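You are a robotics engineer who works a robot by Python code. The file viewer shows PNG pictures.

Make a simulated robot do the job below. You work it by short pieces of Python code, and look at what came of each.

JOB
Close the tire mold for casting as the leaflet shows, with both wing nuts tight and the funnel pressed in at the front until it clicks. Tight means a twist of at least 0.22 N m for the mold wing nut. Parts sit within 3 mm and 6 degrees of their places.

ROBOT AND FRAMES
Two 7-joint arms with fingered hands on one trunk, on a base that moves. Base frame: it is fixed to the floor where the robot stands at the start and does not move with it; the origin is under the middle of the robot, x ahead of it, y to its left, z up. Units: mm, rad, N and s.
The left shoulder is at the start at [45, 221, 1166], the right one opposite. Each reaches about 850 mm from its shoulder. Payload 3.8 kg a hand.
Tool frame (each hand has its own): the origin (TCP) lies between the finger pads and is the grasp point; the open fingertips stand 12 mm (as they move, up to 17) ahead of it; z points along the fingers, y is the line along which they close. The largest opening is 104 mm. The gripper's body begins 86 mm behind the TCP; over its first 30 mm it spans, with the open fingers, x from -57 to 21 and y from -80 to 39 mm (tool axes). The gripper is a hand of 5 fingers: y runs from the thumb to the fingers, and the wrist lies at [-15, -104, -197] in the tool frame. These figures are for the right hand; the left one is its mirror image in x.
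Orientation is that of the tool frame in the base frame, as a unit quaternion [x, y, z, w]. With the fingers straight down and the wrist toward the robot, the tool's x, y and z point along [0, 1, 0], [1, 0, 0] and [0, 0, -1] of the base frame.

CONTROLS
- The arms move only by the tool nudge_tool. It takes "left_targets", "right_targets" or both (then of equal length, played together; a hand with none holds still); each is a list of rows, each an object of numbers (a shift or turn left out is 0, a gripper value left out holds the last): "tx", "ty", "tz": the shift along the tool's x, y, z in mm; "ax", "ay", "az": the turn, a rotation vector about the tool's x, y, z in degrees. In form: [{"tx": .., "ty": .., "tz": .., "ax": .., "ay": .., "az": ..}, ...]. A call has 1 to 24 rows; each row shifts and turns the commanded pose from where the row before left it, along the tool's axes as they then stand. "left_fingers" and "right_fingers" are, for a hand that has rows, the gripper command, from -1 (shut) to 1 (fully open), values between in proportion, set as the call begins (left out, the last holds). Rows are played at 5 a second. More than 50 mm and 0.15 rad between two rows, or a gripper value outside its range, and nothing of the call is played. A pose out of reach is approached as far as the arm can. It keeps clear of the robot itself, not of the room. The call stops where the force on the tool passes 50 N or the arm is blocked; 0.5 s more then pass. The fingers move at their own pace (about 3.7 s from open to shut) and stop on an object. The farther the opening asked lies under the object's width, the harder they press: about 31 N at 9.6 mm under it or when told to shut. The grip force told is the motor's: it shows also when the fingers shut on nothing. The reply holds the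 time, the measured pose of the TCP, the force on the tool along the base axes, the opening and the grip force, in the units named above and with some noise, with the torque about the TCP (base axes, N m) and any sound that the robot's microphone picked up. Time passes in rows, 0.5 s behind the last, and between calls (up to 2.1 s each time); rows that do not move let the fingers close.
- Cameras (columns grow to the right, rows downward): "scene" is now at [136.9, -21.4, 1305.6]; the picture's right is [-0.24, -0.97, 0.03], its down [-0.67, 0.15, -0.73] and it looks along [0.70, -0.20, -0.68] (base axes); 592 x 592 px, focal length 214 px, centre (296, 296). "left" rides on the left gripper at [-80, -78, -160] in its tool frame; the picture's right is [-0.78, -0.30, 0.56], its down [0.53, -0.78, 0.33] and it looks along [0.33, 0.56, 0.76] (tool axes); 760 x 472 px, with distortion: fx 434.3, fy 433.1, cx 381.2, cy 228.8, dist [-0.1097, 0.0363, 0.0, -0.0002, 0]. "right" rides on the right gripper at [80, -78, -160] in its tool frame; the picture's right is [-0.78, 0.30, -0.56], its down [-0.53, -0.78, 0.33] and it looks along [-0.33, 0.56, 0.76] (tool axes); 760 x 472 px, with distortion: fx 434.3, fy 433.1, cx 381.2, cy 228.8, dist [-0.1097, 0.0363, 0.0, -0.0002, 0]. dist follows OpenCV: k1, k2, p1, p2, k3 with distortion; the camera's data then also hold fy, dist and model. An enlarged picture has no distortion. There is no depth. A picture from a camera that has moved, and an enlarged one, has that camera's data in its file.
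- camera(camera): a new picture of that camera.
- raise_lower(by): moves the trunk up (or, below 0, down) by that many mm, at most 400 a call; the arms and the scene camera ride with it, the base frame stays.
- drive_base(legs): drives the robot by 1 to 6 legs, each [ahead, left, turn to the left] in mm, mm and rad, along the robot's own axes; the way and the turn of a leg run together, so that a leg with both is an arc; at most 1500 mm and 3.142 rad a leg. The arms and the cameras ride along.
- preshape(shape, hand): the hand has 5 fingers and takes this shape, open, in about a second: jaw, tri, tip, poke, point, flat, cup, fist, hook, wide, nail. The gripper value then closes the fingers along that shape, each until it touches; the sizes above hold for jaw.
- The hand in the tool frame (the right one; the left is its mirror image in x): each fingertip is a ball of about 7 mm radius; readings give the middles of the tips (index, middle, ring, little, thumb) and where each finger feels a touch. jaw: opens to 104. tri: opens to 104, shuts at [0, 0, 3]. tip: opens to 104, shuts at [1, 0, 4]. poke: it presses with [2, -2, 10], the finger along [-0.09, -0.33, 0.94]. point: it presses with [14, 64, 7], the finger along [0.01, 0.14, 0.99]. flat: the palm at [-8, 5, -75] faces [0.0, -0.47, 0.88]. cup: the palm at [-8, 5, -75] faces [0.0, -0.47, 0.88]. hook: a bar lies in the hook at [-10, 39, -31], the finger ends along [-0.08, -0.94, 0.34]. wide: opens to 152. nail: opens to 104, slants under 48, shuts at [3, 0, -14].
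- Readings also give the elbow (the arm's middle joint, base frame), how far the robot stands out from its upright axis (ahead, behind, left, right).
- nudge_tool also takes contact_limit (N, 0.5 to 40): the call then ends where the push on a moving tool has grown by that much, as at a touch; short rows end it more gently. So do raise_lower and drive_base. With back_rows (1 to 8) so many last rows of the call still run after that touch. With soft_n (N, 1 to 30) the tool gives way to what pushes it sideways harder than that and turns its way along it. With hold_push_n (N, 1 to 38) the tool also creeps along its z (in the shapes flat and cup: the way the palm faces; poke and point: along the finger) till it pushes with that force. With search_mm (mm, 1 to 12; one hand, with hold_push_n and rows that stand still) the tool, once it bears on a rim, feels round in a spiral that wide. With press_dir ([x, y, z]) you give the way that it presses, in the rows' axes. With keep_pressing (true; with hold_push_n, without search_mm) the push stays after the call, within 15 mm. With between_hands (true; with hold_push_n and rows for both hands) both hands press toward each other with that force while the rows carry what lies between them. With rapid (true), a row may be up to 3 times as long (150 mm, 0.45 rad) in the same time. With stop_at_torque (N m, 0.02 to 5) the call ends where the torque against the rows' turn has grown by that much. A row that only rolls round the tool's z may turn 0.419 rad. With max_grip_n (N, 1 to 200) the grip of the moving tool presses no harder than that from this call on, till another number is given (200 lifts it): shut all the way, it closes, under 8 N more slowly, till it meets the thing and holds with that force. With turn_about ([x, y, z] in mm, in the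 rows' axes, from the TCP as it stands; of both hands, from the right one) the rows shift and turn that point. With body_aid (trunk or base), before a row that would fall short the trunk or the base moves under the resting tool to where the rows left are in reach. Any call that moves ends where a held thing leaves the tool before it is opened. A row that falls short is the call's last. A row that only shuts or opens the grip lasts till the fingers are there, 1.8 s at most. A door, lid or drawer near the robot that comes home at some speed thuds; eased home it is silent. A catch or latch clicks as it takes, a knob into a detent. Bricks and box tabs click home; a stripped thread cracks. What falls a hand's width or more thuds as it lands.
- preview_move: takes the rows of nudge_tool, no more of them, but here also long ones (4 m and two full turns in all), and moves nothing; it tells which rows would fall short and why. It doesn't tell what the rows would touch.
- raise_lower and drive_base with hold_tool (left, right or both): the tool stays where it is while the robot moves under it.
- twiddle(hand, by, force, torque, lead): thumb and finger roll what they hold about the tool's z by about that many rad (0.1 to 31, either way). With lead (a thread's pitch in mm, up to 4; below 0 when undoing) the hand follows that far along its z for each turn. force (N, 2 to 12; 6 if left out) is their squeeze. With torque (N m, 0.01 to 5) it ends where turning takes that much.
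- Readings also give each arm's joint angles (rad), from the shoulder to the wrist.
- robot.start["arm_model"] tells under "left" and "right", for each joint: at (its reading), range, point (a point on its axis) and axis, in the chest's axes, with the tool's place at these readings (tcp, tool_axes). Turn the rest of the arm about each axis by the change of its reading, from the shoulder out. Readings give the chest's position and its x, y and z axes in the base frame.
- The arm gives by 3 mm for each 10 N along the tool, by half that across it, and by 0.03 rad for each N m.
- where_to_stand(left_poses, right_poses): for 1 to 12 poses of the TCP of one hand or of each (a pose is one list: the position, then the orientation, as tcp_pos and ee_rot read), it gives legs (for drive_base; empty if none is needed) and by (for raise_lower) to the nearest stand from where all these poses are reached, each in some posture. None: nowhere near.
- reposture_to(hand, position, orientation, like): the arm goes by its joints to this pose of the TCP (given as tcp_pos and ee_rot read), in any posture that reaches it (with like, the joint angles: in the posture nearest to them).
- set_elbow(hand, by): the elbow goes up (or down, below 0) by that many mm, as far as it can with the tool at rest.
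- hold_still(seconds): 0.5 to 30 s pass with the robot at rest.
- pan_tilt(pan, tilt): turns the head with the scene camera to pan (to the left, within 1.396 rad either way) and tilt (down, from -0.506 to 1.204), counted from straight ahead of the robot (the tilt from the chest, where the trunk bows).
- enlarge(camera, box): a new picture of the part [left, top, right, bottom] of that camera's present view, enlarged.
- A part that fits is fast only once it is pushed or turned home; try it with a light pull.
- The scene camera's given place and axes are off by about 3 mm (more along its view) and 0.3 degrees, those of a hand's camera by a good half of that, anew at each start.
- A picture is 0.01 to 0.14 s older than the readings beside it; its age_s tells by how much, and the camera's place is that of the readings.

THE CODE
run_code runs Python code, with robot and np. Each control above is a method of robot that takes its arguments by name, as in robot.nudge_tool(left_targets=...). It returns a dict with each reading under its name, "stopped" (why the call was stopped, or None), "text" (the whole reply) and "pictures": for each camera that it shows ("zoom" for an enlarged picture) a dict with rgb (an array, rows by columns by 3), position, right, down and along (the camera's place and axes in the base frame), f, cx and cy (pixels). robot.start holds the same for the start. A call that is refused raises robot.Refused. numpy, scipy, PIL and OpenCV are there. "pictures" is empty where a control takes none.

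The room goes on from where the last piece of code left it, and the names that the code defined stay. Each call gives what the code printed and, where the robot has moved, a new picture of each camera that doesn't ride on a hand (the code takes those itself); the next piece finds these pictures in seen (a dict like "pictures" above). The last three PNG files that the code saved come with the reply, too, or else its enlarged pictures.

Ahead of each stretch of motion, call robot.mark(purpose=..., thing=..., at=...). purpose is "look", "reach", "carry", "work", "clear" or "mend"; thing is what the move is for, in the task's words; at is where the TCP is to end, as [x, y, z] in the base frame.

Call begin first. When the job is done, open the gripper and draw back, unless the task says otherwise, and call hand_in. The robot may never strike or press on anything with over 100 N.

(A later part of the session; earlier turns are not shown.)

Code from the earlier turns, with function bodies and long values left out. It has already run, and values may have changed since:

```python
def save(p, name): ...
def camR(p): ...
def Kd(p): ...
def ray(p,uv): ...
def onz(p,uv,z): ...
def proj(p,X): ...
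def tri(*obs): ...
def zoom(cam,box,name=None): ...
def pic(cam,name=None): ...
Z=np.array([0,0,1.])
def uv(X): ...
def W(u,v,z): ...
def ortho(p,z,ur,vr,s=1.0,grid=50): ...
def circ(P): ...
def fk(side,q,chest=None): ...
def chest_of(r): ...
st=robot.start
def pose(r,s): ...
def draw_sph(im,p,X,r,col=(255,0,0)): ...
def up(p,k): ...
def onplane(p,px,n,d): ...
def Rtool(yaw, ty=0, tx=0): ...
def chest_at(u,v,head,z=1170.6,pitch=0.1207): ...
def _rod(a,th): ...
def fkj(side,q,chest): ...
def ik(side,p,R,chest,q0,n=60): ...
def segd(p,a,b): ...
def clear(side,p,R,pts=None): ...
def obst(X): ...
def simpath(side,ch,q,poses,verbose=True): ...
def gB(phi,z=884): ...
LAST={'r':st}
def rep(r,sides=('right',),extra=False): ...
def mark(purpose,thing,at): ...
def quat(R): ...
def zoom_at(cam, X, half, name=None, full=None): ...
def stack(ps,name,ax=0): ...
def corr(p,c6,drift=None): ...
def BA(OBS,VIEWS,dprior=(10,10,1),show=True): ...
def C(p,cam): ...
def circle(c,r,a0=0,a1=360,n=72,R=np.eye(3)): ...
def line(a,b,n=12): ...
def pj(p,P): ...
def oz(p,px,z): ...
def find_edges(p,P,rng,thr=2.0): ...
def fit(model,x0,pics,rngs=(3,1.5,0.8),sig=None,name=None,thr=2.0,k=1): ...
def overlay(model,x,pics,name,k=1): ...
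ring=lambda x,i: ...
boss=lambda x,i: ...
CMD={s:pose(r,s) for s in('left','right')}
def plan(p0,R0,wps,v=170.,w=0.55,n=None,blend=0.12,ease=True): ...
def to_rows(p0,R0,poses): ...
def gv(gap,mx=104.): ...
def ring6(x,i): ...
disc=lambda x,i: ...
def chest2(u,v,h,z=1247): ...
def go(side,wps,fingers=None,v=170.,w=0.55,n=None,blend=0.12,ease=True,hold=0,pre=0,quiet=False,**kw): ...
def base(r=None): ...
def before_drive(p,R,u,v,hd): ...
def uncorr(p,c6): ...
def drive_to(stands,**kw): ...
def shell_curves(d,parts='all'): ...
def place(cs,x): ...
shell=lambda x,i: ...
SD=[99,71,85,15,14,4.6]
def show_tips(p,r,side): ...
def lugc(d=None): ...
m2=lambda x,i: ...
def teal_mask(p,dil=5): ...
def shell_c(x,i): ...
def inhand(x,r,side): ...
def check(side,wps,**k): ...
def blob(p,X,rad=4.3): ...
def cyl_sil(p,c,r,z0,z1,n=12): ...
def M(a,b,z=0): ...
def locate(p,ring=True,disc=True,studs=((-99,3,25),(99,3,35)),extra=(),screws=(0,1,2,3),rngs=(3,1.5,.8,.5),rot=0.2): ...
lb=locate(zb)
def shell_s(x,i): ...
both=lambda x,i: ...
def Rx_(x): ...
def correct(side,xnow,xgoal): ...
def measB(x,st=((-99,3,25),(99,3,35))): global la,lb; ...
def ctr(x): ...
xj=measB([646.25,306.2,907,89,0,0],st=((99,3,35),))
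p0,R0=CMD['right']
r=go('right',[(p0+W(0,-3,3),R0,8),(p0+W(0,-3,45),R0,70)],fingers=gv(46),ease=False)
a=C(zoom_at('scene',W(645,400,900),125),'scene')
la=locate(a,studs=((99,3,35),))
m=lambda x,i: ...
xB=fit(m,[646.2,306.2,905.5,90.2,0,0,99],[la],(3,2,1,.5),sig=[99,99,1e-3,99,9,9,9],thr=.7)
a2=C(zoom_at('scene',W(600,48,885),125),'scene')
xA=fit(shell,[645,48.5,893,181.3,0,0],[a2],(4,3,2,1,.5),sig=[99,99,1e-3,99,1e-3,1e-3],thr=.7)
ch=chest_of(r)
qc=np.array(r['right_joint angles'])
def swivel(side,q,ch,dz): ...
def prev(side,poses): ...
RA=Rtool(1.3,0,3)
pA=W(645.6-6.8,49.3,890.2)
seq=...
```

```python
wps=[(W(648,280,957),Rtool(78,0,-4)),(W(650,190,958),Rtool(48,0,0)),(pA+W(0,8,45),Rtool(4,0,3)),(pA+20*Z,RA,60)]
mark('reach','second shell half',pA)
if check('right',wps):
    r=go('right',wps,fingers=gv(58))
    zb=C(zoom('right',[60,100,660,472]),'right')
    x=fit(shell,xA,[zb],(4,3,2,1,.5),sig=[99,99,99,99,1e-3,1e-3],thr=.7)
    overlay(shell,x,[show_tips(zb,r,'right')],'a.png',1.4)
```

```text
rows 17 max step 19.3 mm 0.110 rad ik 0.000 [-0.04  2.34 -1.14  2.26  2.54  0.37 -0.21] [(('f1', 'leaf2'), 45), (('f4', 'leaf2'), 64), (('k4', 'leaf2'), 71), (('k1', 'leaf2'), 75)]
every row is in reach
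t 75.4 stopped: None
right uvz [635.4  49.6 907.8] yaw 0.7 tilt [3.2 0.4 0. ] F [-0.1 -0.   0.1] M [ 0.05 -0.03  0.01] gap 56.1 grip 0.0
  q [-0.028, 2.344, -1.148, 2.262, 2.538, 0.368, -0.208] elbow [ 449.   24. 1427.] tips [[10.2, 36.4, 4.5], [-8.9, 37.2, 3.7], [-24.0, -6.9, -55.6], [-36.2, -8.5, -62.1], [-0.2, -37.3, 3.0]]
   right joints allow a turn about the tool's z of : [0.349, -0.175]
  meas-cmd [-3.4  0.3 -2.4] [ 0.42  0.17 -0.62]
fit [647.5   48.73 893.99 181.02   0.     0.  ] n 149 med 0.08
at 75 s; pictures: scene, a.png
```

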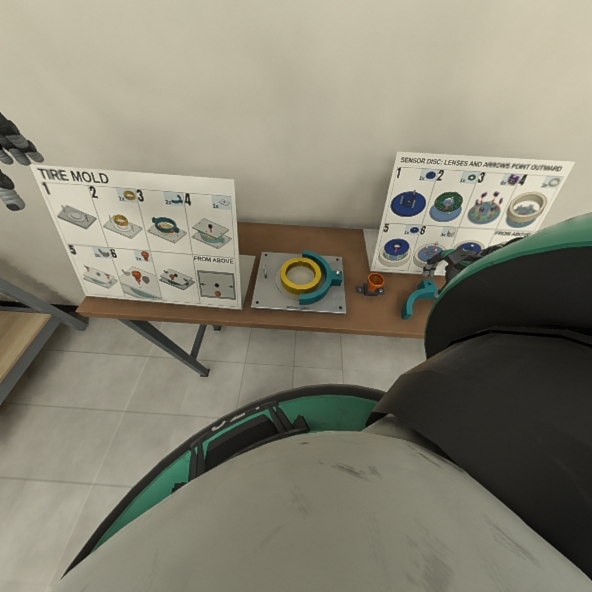

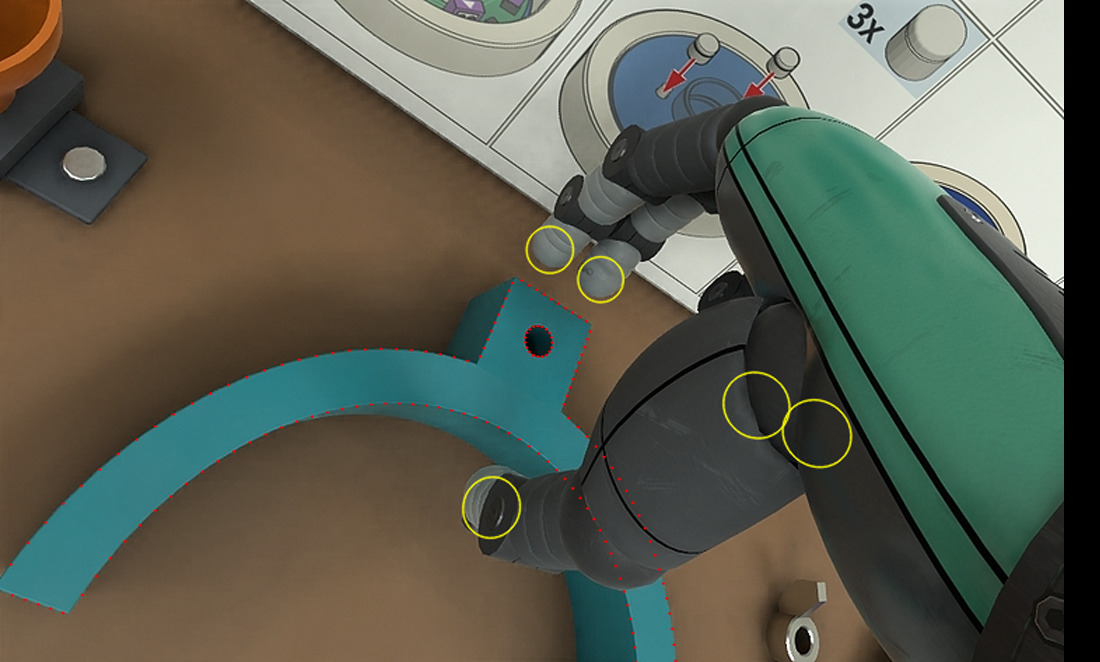

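```python
CMD['right']=pose(r,'right')
RA=Rtool(1.0,0,3);pA=W(641.2,48.9,890.5)
r=go('right',[(pA+10*Z,RA,40),(pA,RA,40)],quiet=True);print(uv(r['right_tcp_pos']),r['right_ft_force'],r.get('right_touch'))
if not r['stopped'] and not r.get('right_touch'):
    r=go('right',[],fingers=gv(28),hold=5,max_grip_n=18)
zb=C(zoom('right',[20,100,620,472]),'right')
def shell_a(x,i):
    D,Ri,Ro,w,e,rh=SD;xj=D-np.sqrt(Ro**2-w**2)
    return place([circle([D,0,0],Ri,195,267,40),circle([D,0,0],Ro,192,267,40),line([D-.3,-Ri,0],[D-.3,-Ro,0],8),line([-e,w,0],[xj-5,w,0],10),line([-e,-w,0],[xj,-w,0],10),line([-e,-w,0],[-e,w,0],10),circle([0,0,0],rh,n=20),line([-e,-w,-32],[0,-w,-32],8),line([-e,-w,0],[-e,-w,-32],8),circle([D,0,-32],Ri,195,220,10)],x)
x=fit(shell_a,x,[zb],(4,3,2,1,.5),sig=[99,99,99,99,3,3],thr=.7)
overlay(shell_a,x,[show_tips(zb,r,'right')],'a.png',1.4);print(inhand(x,r,'right')[0])
```

```text
[642.7   48.29 891.7 ] [0.6, -0.3, -0.5] None
t 78.4 stopped: None
right uvz [642.9  48.3 891.4] yaw 1.1 tilt [ 3.2 -0.1 -0. ] F [ 0.3  0.1 -0.6] M [ 0.01 -0.03  0.02] gap 35.6 grip 18.1
  q [-0.098, 2.286, -1.1, 2.215, 2.566, 0.398, -0.237] elbow [ 464.   19. 1412.] tips [[9.8, 25.6, 3.6], [-9.0, 24.6, 4.2], [-25.4, -5.9, -63.6], [-35.7, -7.0, -68.7], [-0.3, -24.9, 2.8]]
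   left_mean force : [-0.03, 0.06, 0.07]
   right_mean force : [-0.17, -0.17, 0.1]
   right_touch : [[8.5, 20.6, 4.4], [-9.0, 20.7, 3.5], None, None, [1.6, -20.2, 2.4]]
   right joints allow a turn about the tool's z of : [0.349, -0.175]
  meas-cmd [ 1.7 -0.6  0.9] [-0.14  0.16  0.11]
fit [649.07  49.   893.19 179.79  -0.35  -0.08] n 164 med 0.07
[ 0.54  6.08 -2.13]
at 78 s; pictures: scene, a.png
```

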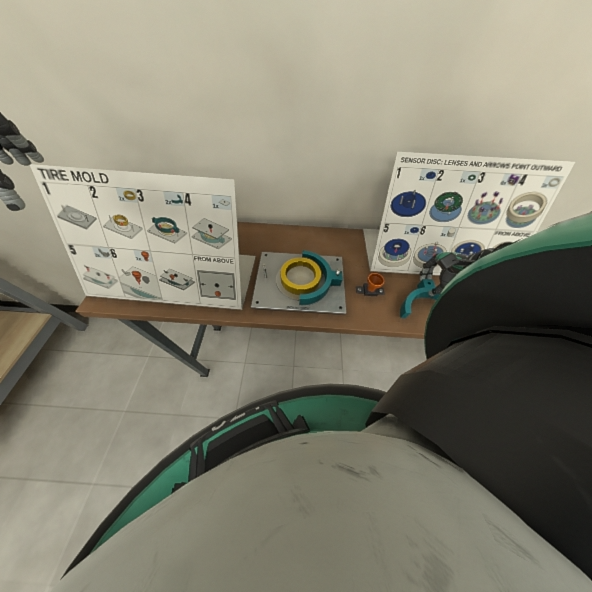

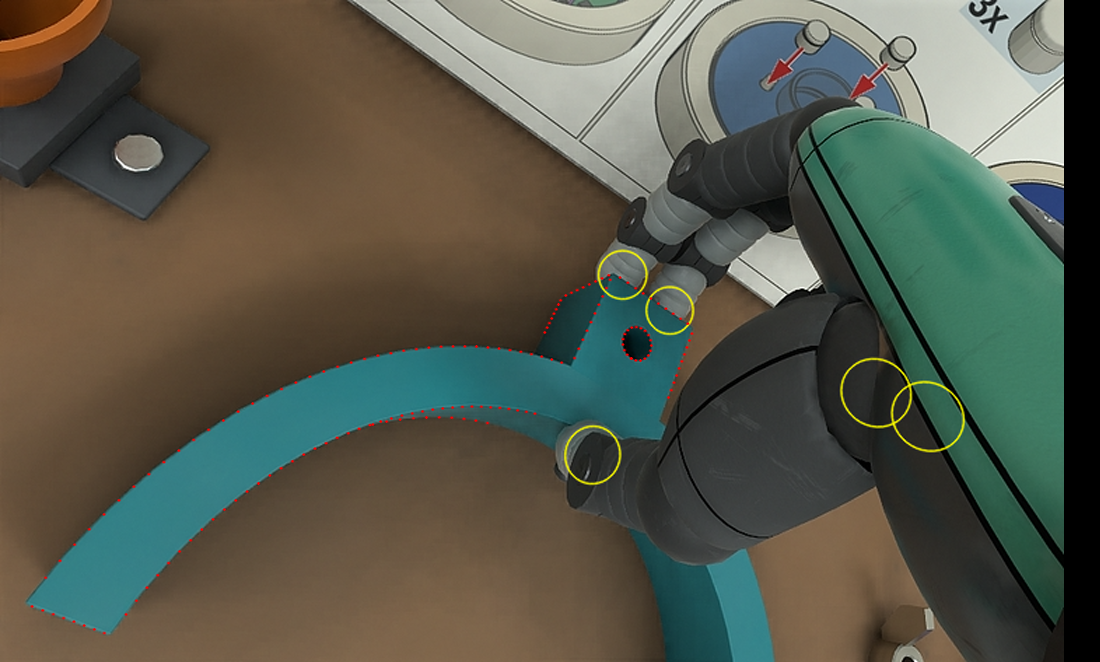

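```python
mark('carry','second shell half',W(646,498,903))
r=go('right',[(pA+20*Z,RA,40)])
zb=C(zoom('right',[20,100,620,472]),'right')
x0=x.copy();x0[2]+=20
x=fit(shell_a,x0,[zb],(4,3,2,1,.5),sig=[99,99,99,99,9,9],thr=.7)
overlay(shell_a,x,[show_tips(zb,r,'right')],'a.png',1.4);offA,RAo=inhand(x,r,'right');print(offA)
xg=[*M(0,99,56+32+4),270.2,0,0]
Rq=Rx_(xg)@RAo.T;pq=W(*xg[:3])-Rq@offA;print(uv(pq))
wps=[(W(645,58,960),Rtool(3,0,3),100),(W(655,110,975),Rtool(14,0,3)),(W(680,300,978),Rtool(55,0,3)),(pq+W(0,-10,10),Rq),(pq,Rq,40)]
check('right',wps,v=160)
```

```text
t 79.5 stopped: None
right uvz [640.3  48.7 911.9] yaw 1.2 tilt [ 3.2 -0.1 -0. ] F [ 0.3 -0.5 -0.9] M [-0.05 -0.06  0.  ] gap 35.5 grip 17.7
  q [-0.044, 2.354, -1.127, 2.253, 2.541, 0.361, -0.206] elbow [ 448.   29. 1427.] tips [[9.8, 25.6, 3.6], [-9.0, 24.6, 4.2], [-25.6, -4.0, -64.0], [-36.9, -6.2, -70.2], [-0.3, -24.9, 2.8]]
   right_touch : [[8.8, 20.5, 3.8], [-8.9, 21.0, 3.5], None, None, [1.2, -20.0, 2.0]]
   right joints allow a turn about the tool's z of : [0.349, -0.175]
  meas-cmd [-0.9 -0.2  1.4] [-0.14  0.16  0.2 ]
fit [647.89  50.1  914.6  180.01  -0.4   -0.35] n 164 med 0.07
[ 1.25  7.44 -3.11]
[646.98 496.62 962.84]
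rows 20 max step 31.3 mm 0.107 rad ik 0.001 [-0.89  2.44  0.54  1.9   2.33 -0.37 -0.61] [(('k1', 'leaf1'), 7), (('f1', 'leaf1'), 10), (('palm', 'leaf1'), 12), (('f1', 'leaf2'), 46)]
every row is in reach
at 80 s; pictures: scene, a.png
```

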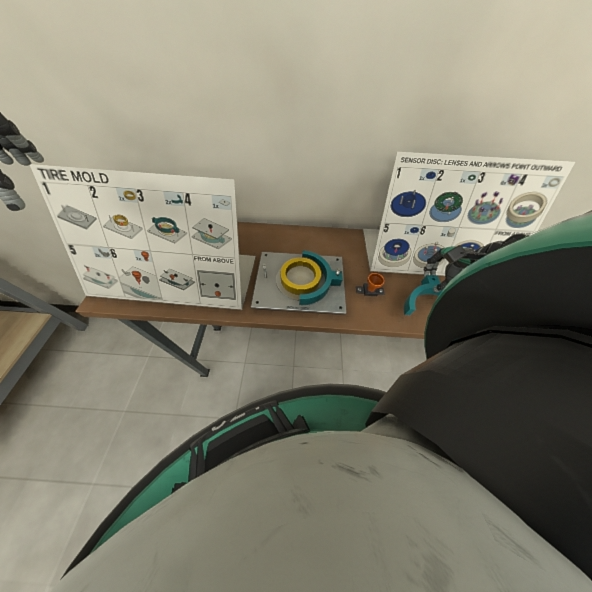

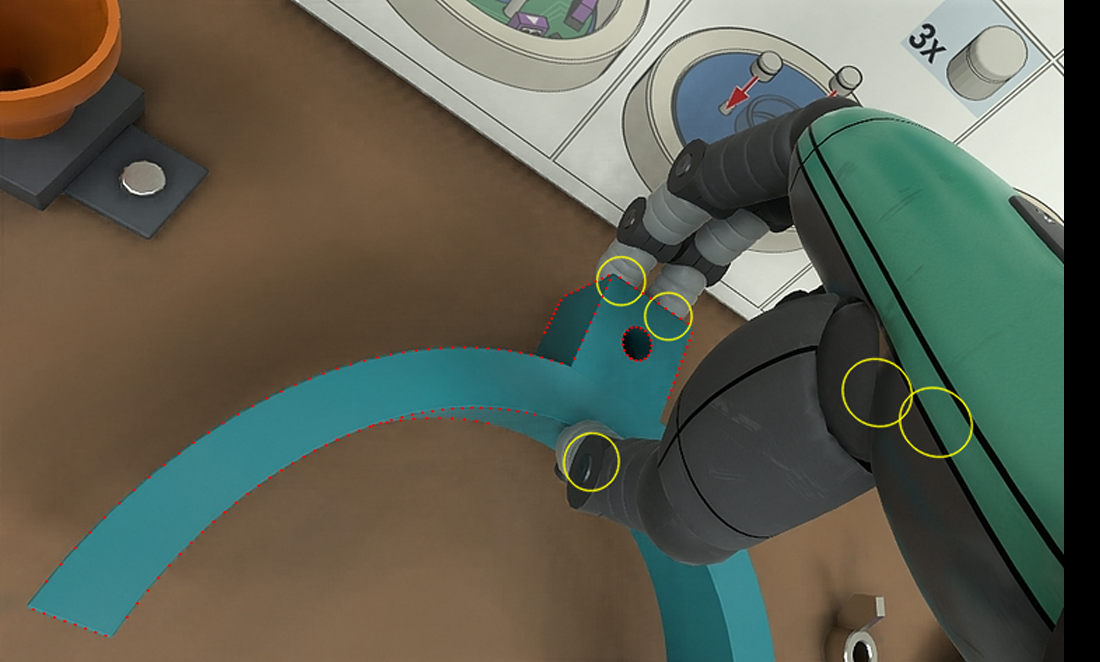

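```python
r=go('right',wps,v=160)
def shell_sa(x,i):
    D,Ri,Ro,w,e,rh=SD;xj=D-np.sqrt(Ro**2-w**2)
    return place([circle([D,0,0],Ri,195,267,30),circle([D,0,0],Ro,192,267,28),line([D-.3,-Ri,0],[D-.3,-Ro,0],6),line([-e,-w,0],[xj,-w,0],10),line([-e,w,0],[xj,w,0],10),circle([0,0,0],rh,n=20),line([-e,-w,-32],[xj,-w,-32],10),line([-e,-w,0],[-e,-w,-32],10),circle([D,0,-32],Ro,210,267,14),line([D-.3,-Ro,0],[D-.3,-Ro,-32],6),circle([D,0,0],Ri,93,120,10),circle([D,0,0],Ro,93,120,10)],x)
bothA=lambda x,i:[shell_sa,shell_a][i](x,i)
def measA(x,st=((99,3,25),(-99,42,53))):
    global la,lb
    a=C(zoom_at('scene',W(645,410,915),140),'scene');zb=C(zoom('right',[0,70,648,472]),'right')
    exB=place([circle([99,0,0],71,93,170,25),circle([99,0,0],85,93,168,25)],[645.85,305.7,905.5,90.2,0,0])
    la=locate(a,studs=st,ring=False,disc=False,extra=exB);lb=locate(zb,studs=st[:-1],ring=False,disc=True,extra=exB)
    xb=fit(shell_a,x,[lb],(5,3,2,1,.5),sig=[99,99,99,99,9,9],thr=.7)
    xj=fit(bothA,xb,[la,lb],(3,2,1,.5),sig=[99,99,99,99,9,9],thr=.7)
    overlay(lambda x,i:bothA(x,i)+[la,lb][i]['_cs'],xj,[la,lb],'a.png',1.3);print('hole bottom',place([np.array([[0,0,-32.]])],xj)[0][0],'stud',M(0,99),'centre',ctr(xj));return xj
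xj=measA(xg)
```

```text
t 84.0 stopped: None
right uvz [645.4 497.4 961.2] yaw 91.4 tilt [3.7 0.4 0. ] F [ 0.4 -0.6 -1.2] M [ 0.04 -0.02 -0.03] gap 35.3 grip 17.3
  q [-0.897, 2.435, 0.548, 1.906, 2.295, -0.368, -0.578] elbow [ 579.  153. 1361.] tips [[9.8, 25.6, 3.6], [-9.0, 24.6, 4.2], [-25.6, -4.0, -64.0], [-36.9, -6.2, -70.2], [-0.3, -24.9, 2.8]]
   right_touch : [[8.4, 20.9, 3.2], [-9.3, 20.6, 4.0], None, None, [0.8, -20.1, 1.9]]
   right joints allow a turn about the tool's z of : [0.175, -0.873]
  meas-cmd [-1.6  0.8 -1.6] [-0.24  0.09  0.04]
locate [-0.58  0.43 -0.73  0.05  0.05 -0.02] screws [-0.03 -0.1  -0.02 -0.01  0.03  0.01]
locate [ 1.43 -1.28  0.59  0.03 -0.    0.01] screws [-0.   -0.02]
fit [644.66 505.86 964.62 270.42  -0.25   0.  ] n 164 med 0.07
fit [644.55 505.64 964.83 270.44  -0.12   0.43] n 326 med 0.08
hole bottom [644.31 505.57 932.83] stud [645.55 504.2  873.5 ] centre [645.08 406.57 933.03]
at 84 s; pictures: scene, a.png
```

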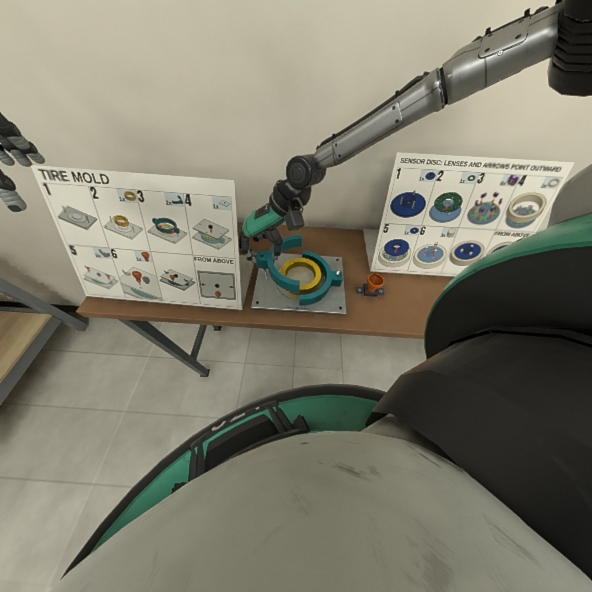

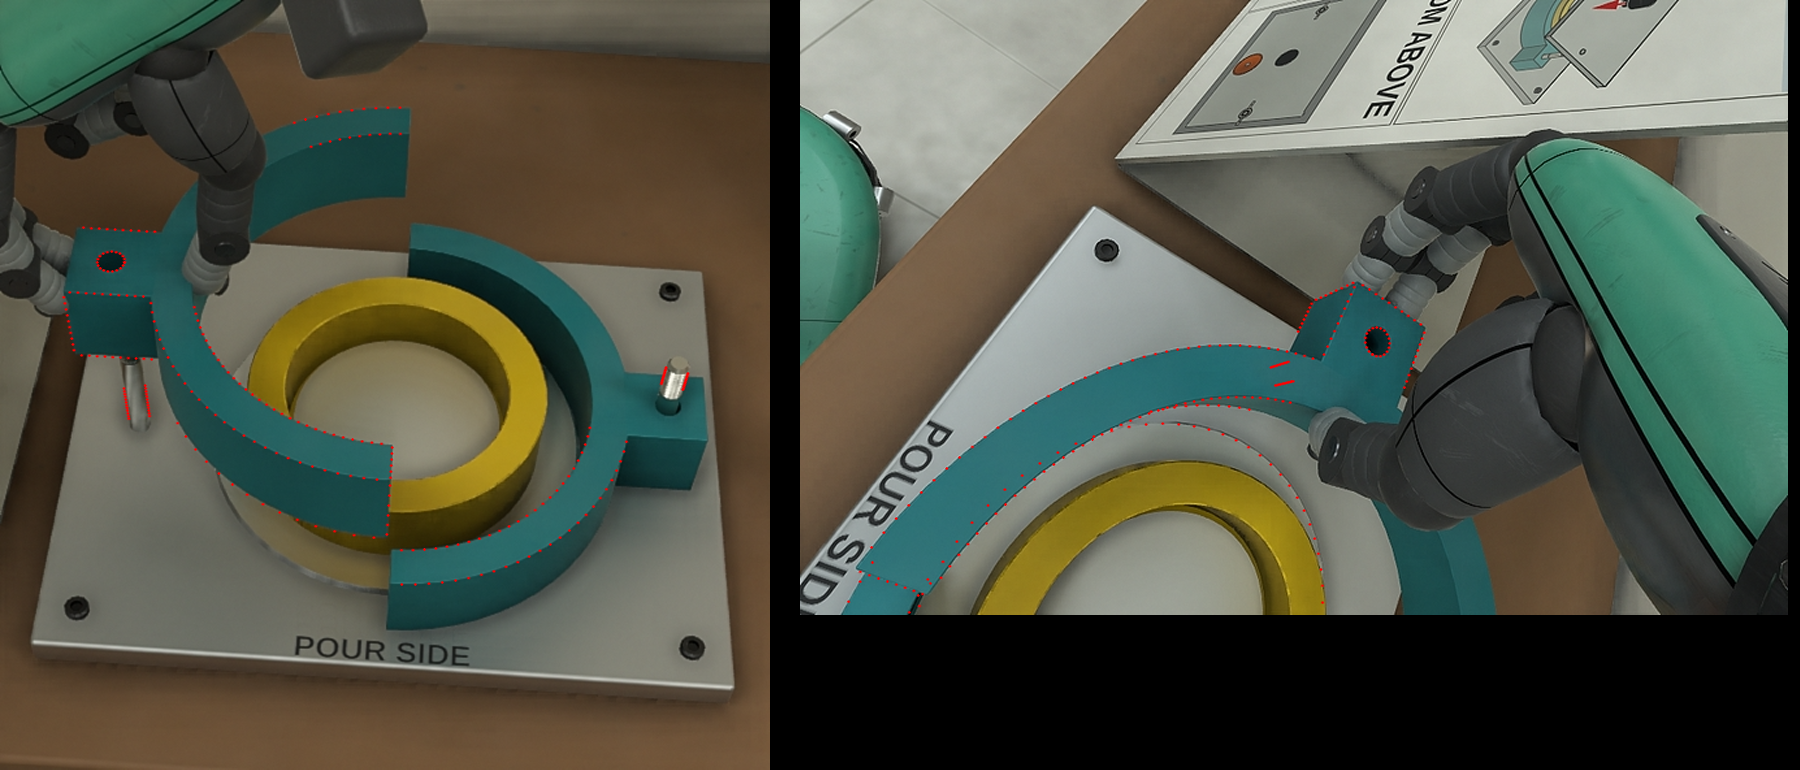

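```python
xn=[644.55,505.7,964.8,270.43,-0.15,0.25]
pa,Ra=correct('right',xn,[645.55,504.3,963,270.2,0,0])
r=go('right',[(pa,Ra,6),(pa-7*Z,Ra,10),(pa-23*Z,Ra,14)],contact_limit=5,blend=0.03)
xj=measA([645.55,504.2,r['right_tcp_pos'][2]+3.3,270.2,0,0],st=((-99,42,53),))
```

```text
t 87.0 stopped: stopped in row 13 (right hand): the force on the tool changed by as much as was asked; the commanded pose now lies on the row's line, as far along as the tool got
right uvz [646.5 495.3 942.4] yaw 91.3 tilt [ 3.5 -0.3 -0. ] F [ 0.7 -0.6 -0.9] M [ 0.04  0.01 -0.04] gap 35.0 grip 18.0
  q [-0.946, 2.445, 0.541, 1.892, 2.267, -0.325, -0.578] elbow [ 583.  157. 1350.] tips [[9.8, 25.6, 3.6], [-7.4, 26.0, 3.9], [-24.3, -5.0, -65.7], [-37.3, -5.2, -71.3], [-1.7, -24.8, 3.2]]
   right_touch : [[9.1, 21.1, 3.8], [-8.4, 21.8, 4.4], None, None, [0.7, -19.9, 1.7]]
   right joints allow a turn about the tool's z of : [0.0, -0.698]
   stopped in row 13 (right hand) : the force on the tool changed by as much as was asked; the commanded pose now lies on the row's line, as far along as the tool got
  meas-cmd [-1.4  0.1 -0. ] [-0.18 -0.33  0.17]
locate [-0.61  0.33 -0.85  0.05  0.05 -0.01] screws [-0.04 -0.11 -0.02  0.    0.03  0.01]
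locate [ 0.26 -0.8   0.99  0.03 -0.02  0.01] screws [-0.   -0.01]
fit [646.14 504.67 944.74 271.96  -0.79   0.71] n 162 med 0.07
fit [646.03 504.43 945.   271.93  -0.52   1.19] n 327 med 0.09
hole bottom [645.37 504.14 913.01] stud [645.55 504.2  873.5 ] centre [648.71 405.2  913.83]
at 87 s; pictures: scene, a.png
```

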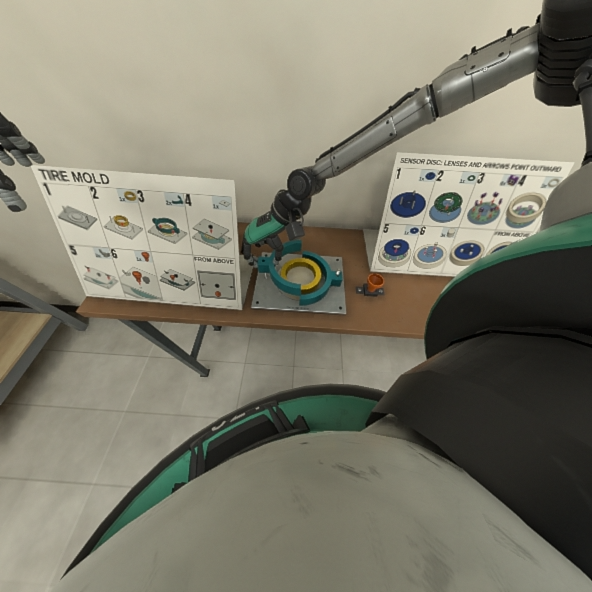

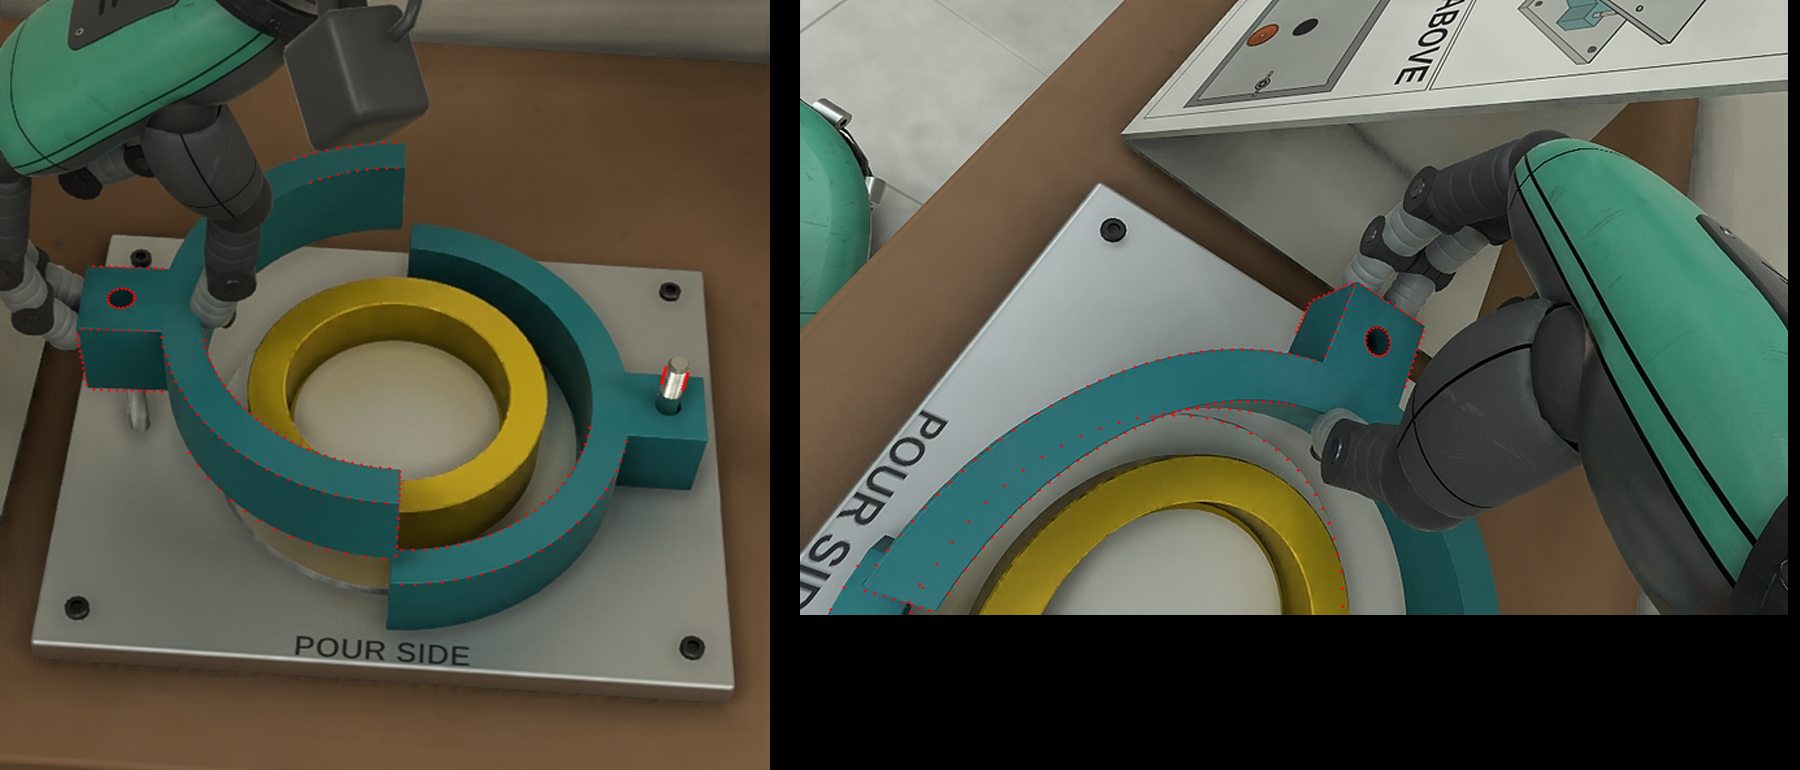

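```python
r=robot.hold_still(seconds=0.8);LAST['r']=r;print(uv(r['right_mean force']),uv(r['right_moment']),uv(r['right_tcp_pos']))
for k in range(4):
    rr=robot.camera(camera='right');print(uv(rr['right_ft_force']) if 'right_ft_force' in rr else list(rr.keys()), uv(rr['right_moment']) if 'right_moment' in rr else '')
xj=measA(xj,st=((99,3,12),(-99,42,53),))
```

```text
[-0.09 -0.   -1.11] [0.04 0.03 0.01] [646.73 495.36 942.4 ]
['stopped', 'text', 'taken', 'pictures'] 
['stopped', 'text', 'taken', 'pictures'] 
['stopped', 'text', 'taken', 'pictures'] 
['stopped', 'text', 'taken', 'pictures'] 
locate [-0.32  0.12 -1.09  0.03  0.02 -0.01] screws [-0.03 -0.11 -0.02 -0.01  0.02  0.02]
locate [ 3.28 -0.6  -5.77  0.04 -0.02  0.  ] screws [-0.03 -0.05]
fit [646.35 502.19 951.68 271.48  -0.75   0.79] n 164 med 0.05
fit [646.27 502.21 951.8  271.53  -0.7    0.35] n 249 med 0.10
hole bottom [646.08 501.82 919.81] stud [645.55 504.2  873.5 ] centre [648.71 402.86 921.  ]
at 88 s; pictures: scene, a.png
```

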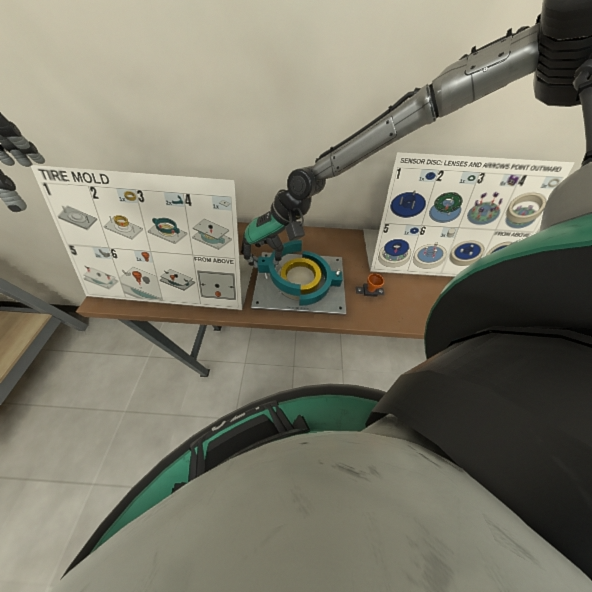

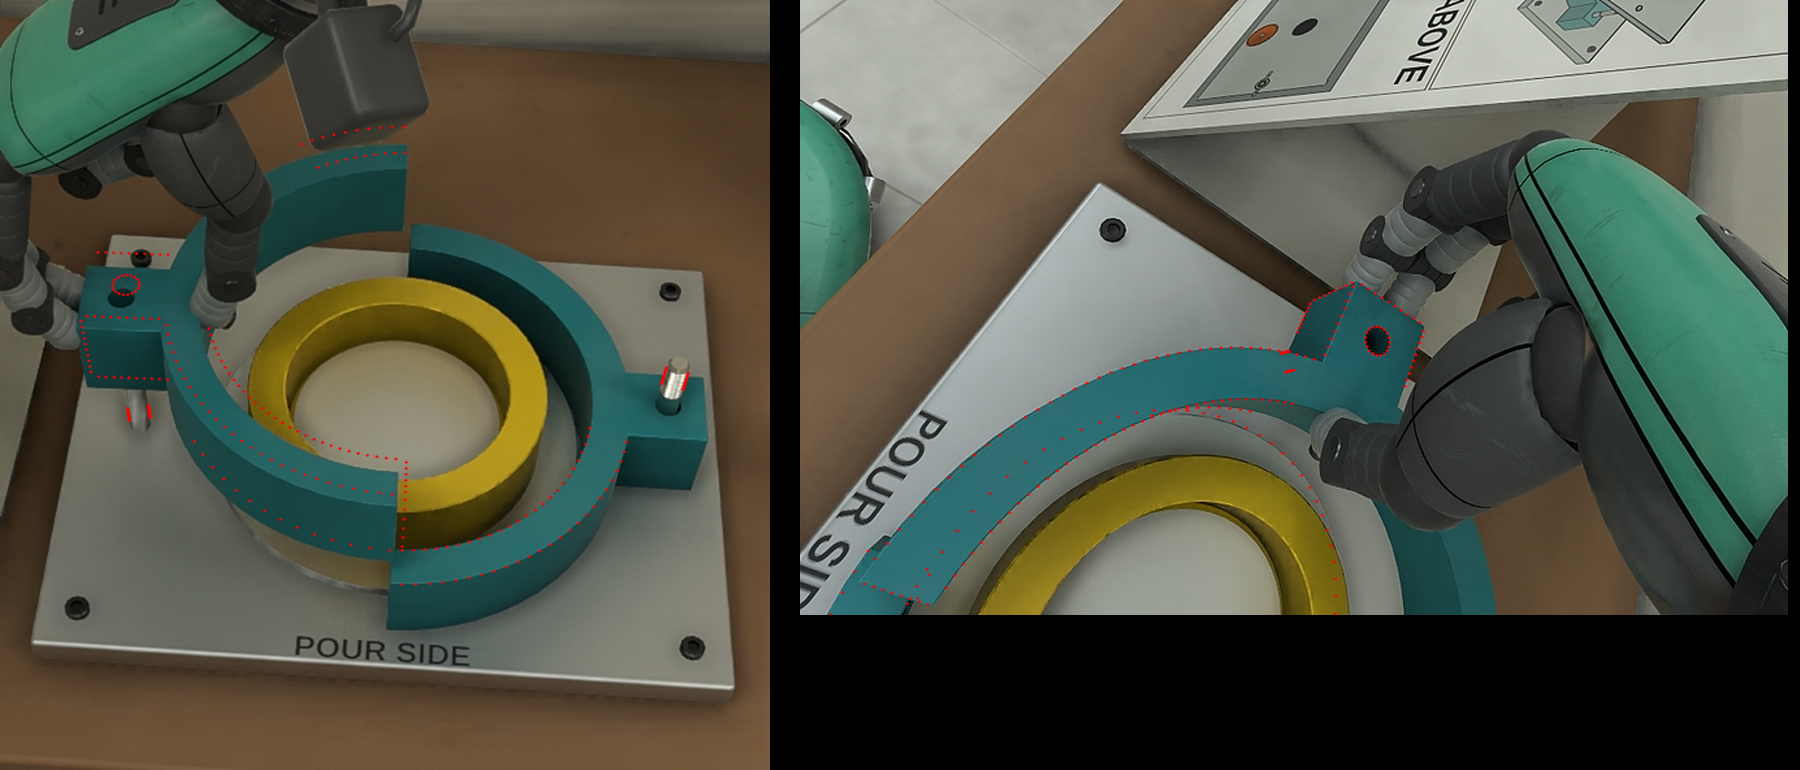

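```python
pa,Ra=correct('right',[646.1,504.45,945,271.5,-0.5,0.85],[645.2,504.3,944.8,270.4,-0.1,0.1])
r=go('right',[(pa,Ra,2.5),(pa-5.5*Z,Ra,7)],contact_limit=6,blend=0.03)
xj=measA([645.55,504.2,r['right_tcp_pos'][2]+3,270.2,0,0],st=((-99,42,53),))
```

```text
t 89.7 stopped: None
right uvz [646.2 496.6 938.1] yaw 90.0 tilt [ 3.4 -1.  -0. ] F [ 0.2  0.1 -1.6] M [ 0.04 -0.01 -0.02] gap 34.9 grip 18.4
  q [-0.93, 2.47, 0.503, 1.911, 2.248, -0.267, -0.534] elbow [ 581.  167. 1357.] tips [[9.8, 25.6, 3.6], [-9.2, 24.9, 4.3], [-24.3, -5.0, -65.7], [-37.3, -5.2, -71.3], [1.2, -25.0, 2.9]]
   right_touch : [[9.0, 21.3, 4.0], [-8.2, 20.8, 3.0], None, None, [2.8, -19.3, 3.3]]
   right joints allow a turn about the tool's z of : [0.0, -0.873]
  meas-cmd [-0.7  1.5  1.4] [-0.47 -0.29  0.02]
locate [-0.65  0.01 -0.93  0.02  0.05 -0.01] screws [-0.02 -0.07 -0.03 -0.04  0.   -0.02  0.01  0.03]
locate [ 0.61 -1.9   0.32  0.03 -0.    0.01] screws [-0.   -0.01]
fit [644.5  503.49 940.42 267.96  -0.17  -0.98] n 164 med 0.08
fit [644.49 503.4  940.16 267.96   0.18  -0.7 ] n 328 med 0.10
hole bottom [644.88 503.5  908.17] stud [645.55 504.2  873.5 ] centre [641.36 404.57 907.8 ]
at 90 s; pictures: scene, a.png
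```

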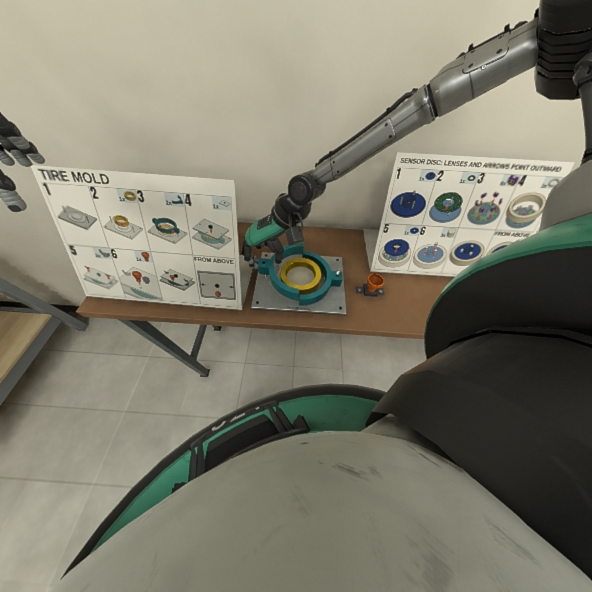

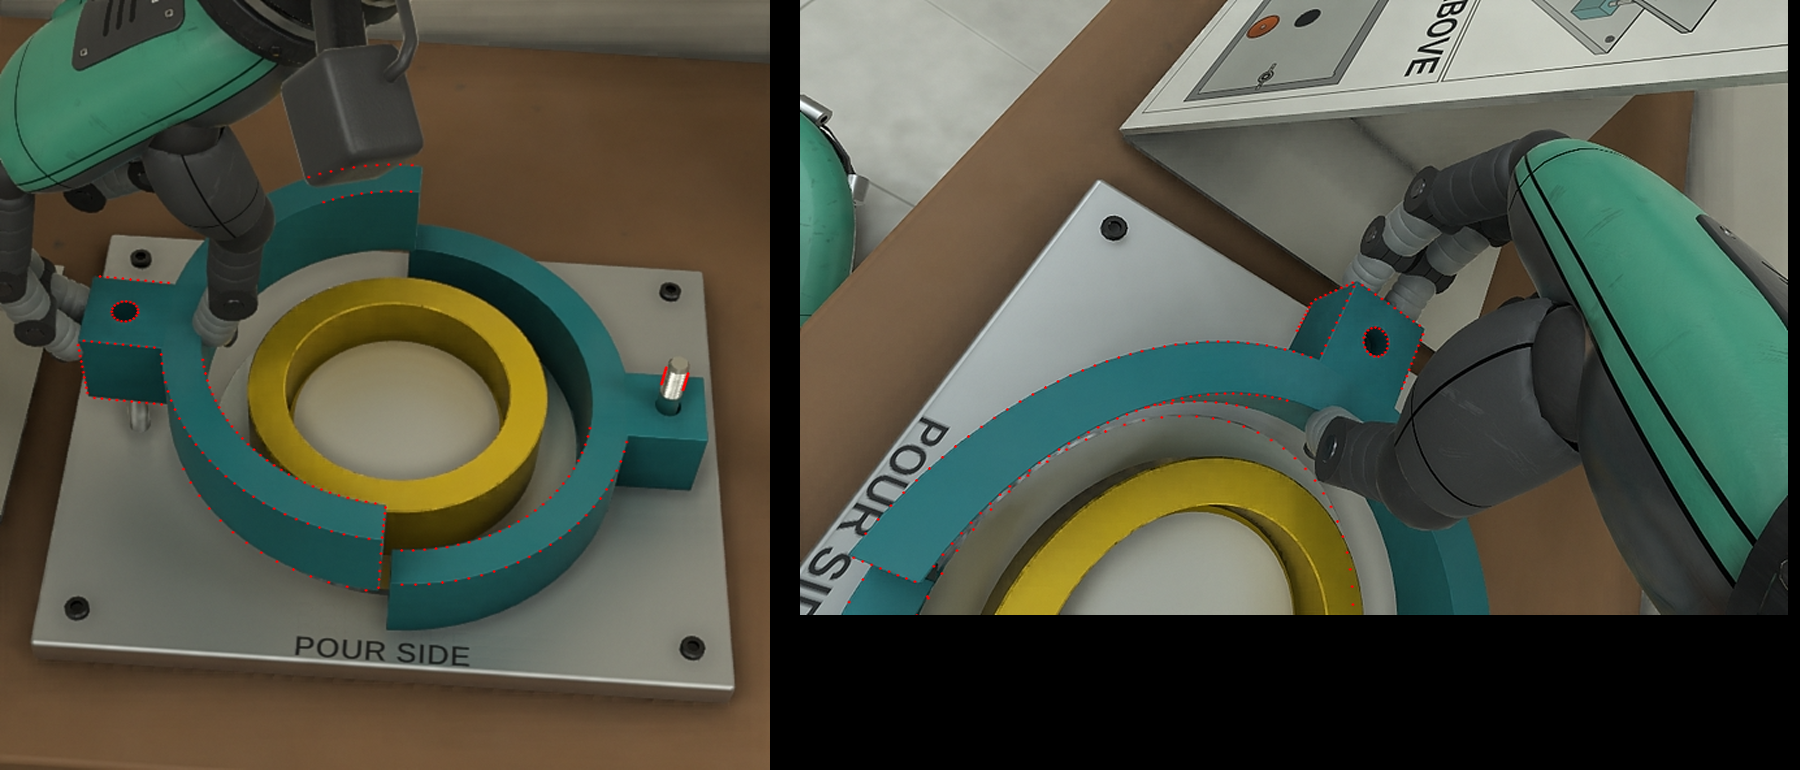

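```python
pa,Ra=correct('right',[644.5,503.45,940.2,268.0,0.05,-0.8],[645.3,504.7,939.7,269.4,0.05,-0.3])
r=go('right',[(pa,Ra,4)])
xj=measA([645.55,504.2,r['right_tcp_pos'][2]+3,270.2,0,0],st=((-99,42,53),))
def ends(x): return place([np.array([[98.7,-78,-32.],[98.7,78,-32.]])],x)[0]
print(ends(xj),place([np.array([[98.7,78,0.],[98.7,-78,0.]])],xB[:6])[0])
```

```text
t 90.8 stopped: None
right uvz [646.8 496.7 937.4] yaw 91.7 tilt [ 3.3 -0.5 -0. ] F [ 0.2  0.6 -1.4] M [ 0.06 -0.02  0.  ] gap 35.1 grip 17.7
  q [-0.963, 2.443, 0.545, 1.89, 2.253, -0.309, -0.579] elbow [ 581.  160. 1349.] tips [[9.8, 25.6, 3.6], [-9.2, 24.9, 4.3], [-24.3, -5.0, -65.7], [-37.3, -5.2, -71.3], [0.1, -25.0, 1.8]]
   right_touch : [[8.4, 21.0, 3.8], [-7.5, 21.1, 4.2], None, None, [0.5, -19.9, 1.7]]
   right joints allow a turn about the tool's z of : [0.0, -0.698]
  meas-cmd [-1.1  0.4  1.2] [-0.3  -0.26  0.23]
locate [-0.93 -0.11 -0.84  0.01  0.08 -0.02] screws [-0.02 -0.08 -0.05 -0.05  0.01 -0.02  0.02  0.04]
locate [ 0.19 -0.98  0.03  0.03 -0.02  0.  ] screws [-0.   -0.01]
fit [645.62 504.83 939.49 270.05  -0.48   0.35] n 164 med 0.07
fit [645.59 504.73 939.39 270.05  -0.22   0.58] n 326 med 0.08
hole bottom [645.27 504.61 907.39] stud [645.55 504.2  873.5 ] centre [645.36 405.61 907.77]
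[[567.36 405.85 908.56]
 [723.36 405.98 906.99]] [[567.51 404.09 905.86]
 [723.5  404.62 905.79]]
at 91 s; pictures: scene, a.png
```

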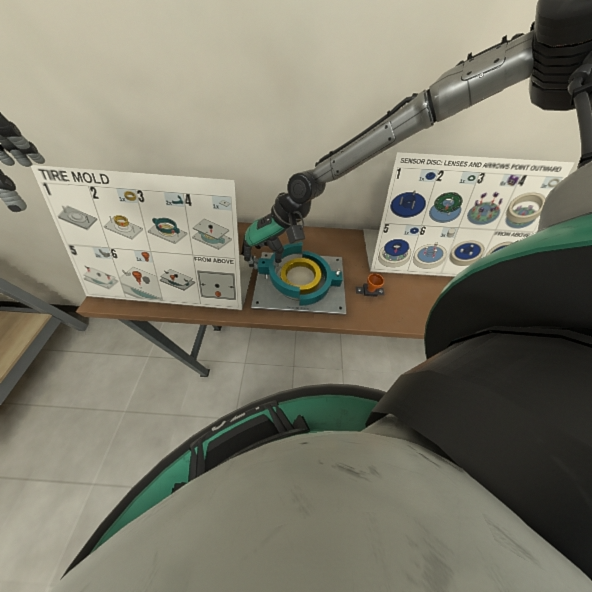

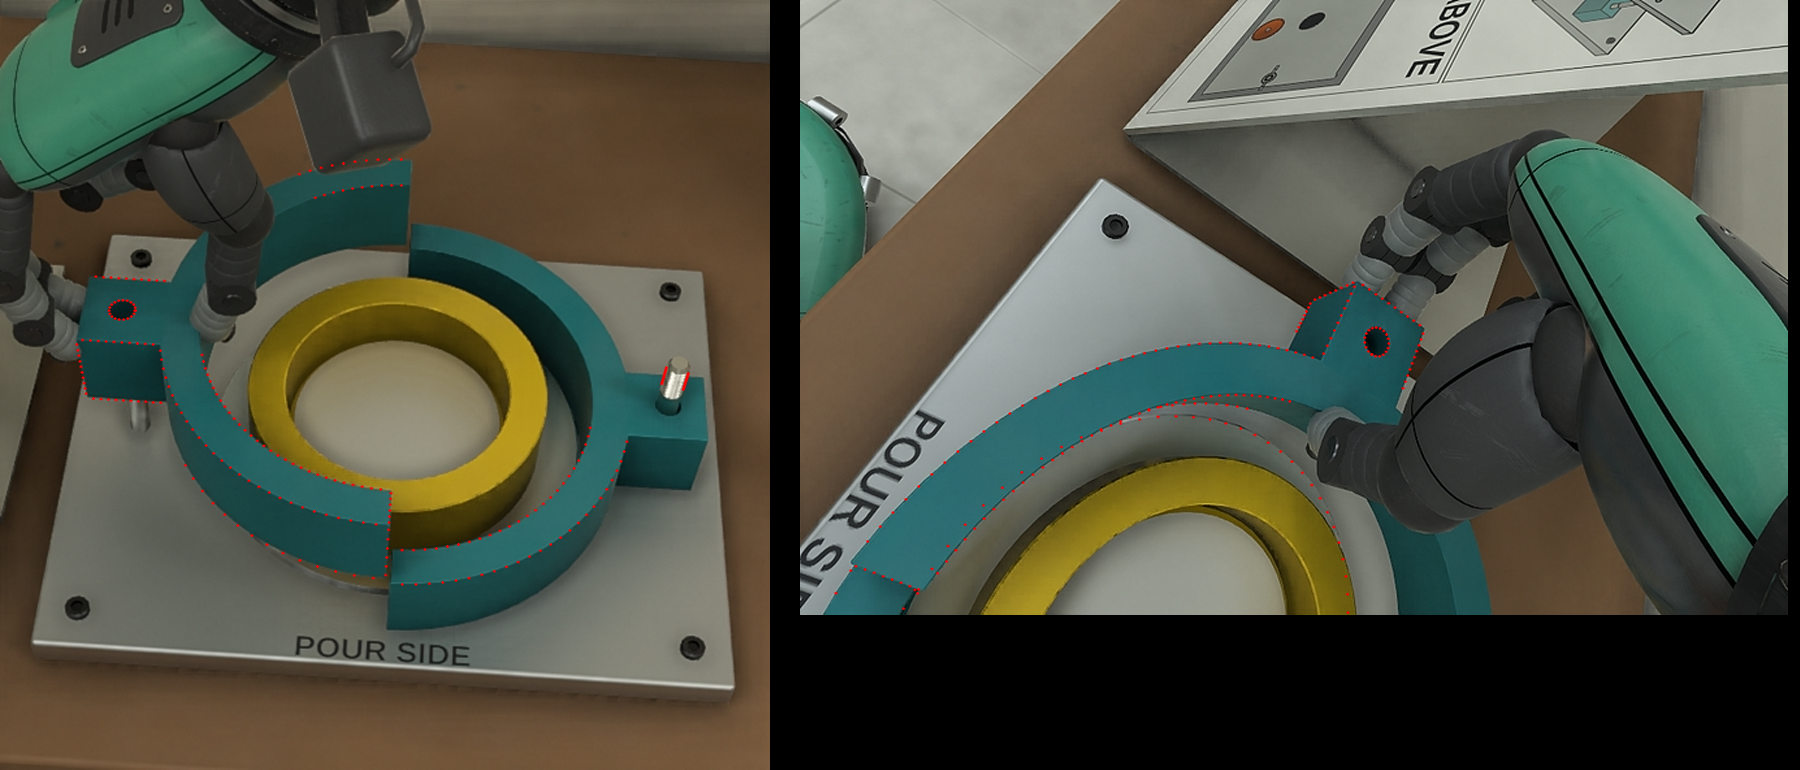

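```python
p0,R0=CMD['right']
r=go('right',[(p0-6*Z,R0,8),(p0-34.5*Z,R0,18)],contact_limit=4,blend=0.05)
xj=measA([645.55,504.2,r['right_tcp_pos'][2]+2.5,270.2,0,0],st=((-99,42,53),))
print(ends(xj))
```

```text
t 93.6 stopped: None
right uvz [647.2 496.9 904.8] yaw 91.5 tilt [ 3.3 -0.5 -0. ] F [-0.1 -0.9  0.8] M [-0.02  0.03 -0.03] gap 34.4 grip 17.8
  q [-1.059, 2.464, 0.553, 1.847, 2.227, -0.255, -0.588] elbow [ 593.  171. 1330.] tips [[8.9, 24.8, 4.2], [-9.2, 24.9, 4.3], [-24.3, -5.0, -65.7], [-37.3, -5.2, -71.3], [-1.0, -23.6, 3.1]]
   right_touch : [[9.0, 20.9, 3.4], [-8.6, 19.8, 3.8], None, None, [-0.6, -20.9, 2.0]]
   right joints allow a turn about the tool's z of : [0.0, -0.524]
  meas-cmd [-0.6  0.6  3.1] [-0.3  -0.27  0.12]
locate [-1.29 -1.02 -0.85 -0.07  0.11 -0.04] screws [-0.    0.05  0.03  0.07  0.02  0.02]
locate [ 1.51 -0.09  0.08  0.    0.01  0.01] screws [ 0.   -0.01]
fit [645.72 504.51 907.13 271.28  -1.73   0.02] n 161 med 0.09
fit [645.78 504.55 906.94 271.26  -1.52   0.53] n 315 med 0.10
hole bottom [645.48 503.7  874.95] stud [645.55 504.2  873.5 ] centre [647.67 404.76 877.56]
[[569.69 403.35 878.31]
 [725.64 406.76 876.79]]
at 94 s; pictures: scene, a.png
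```

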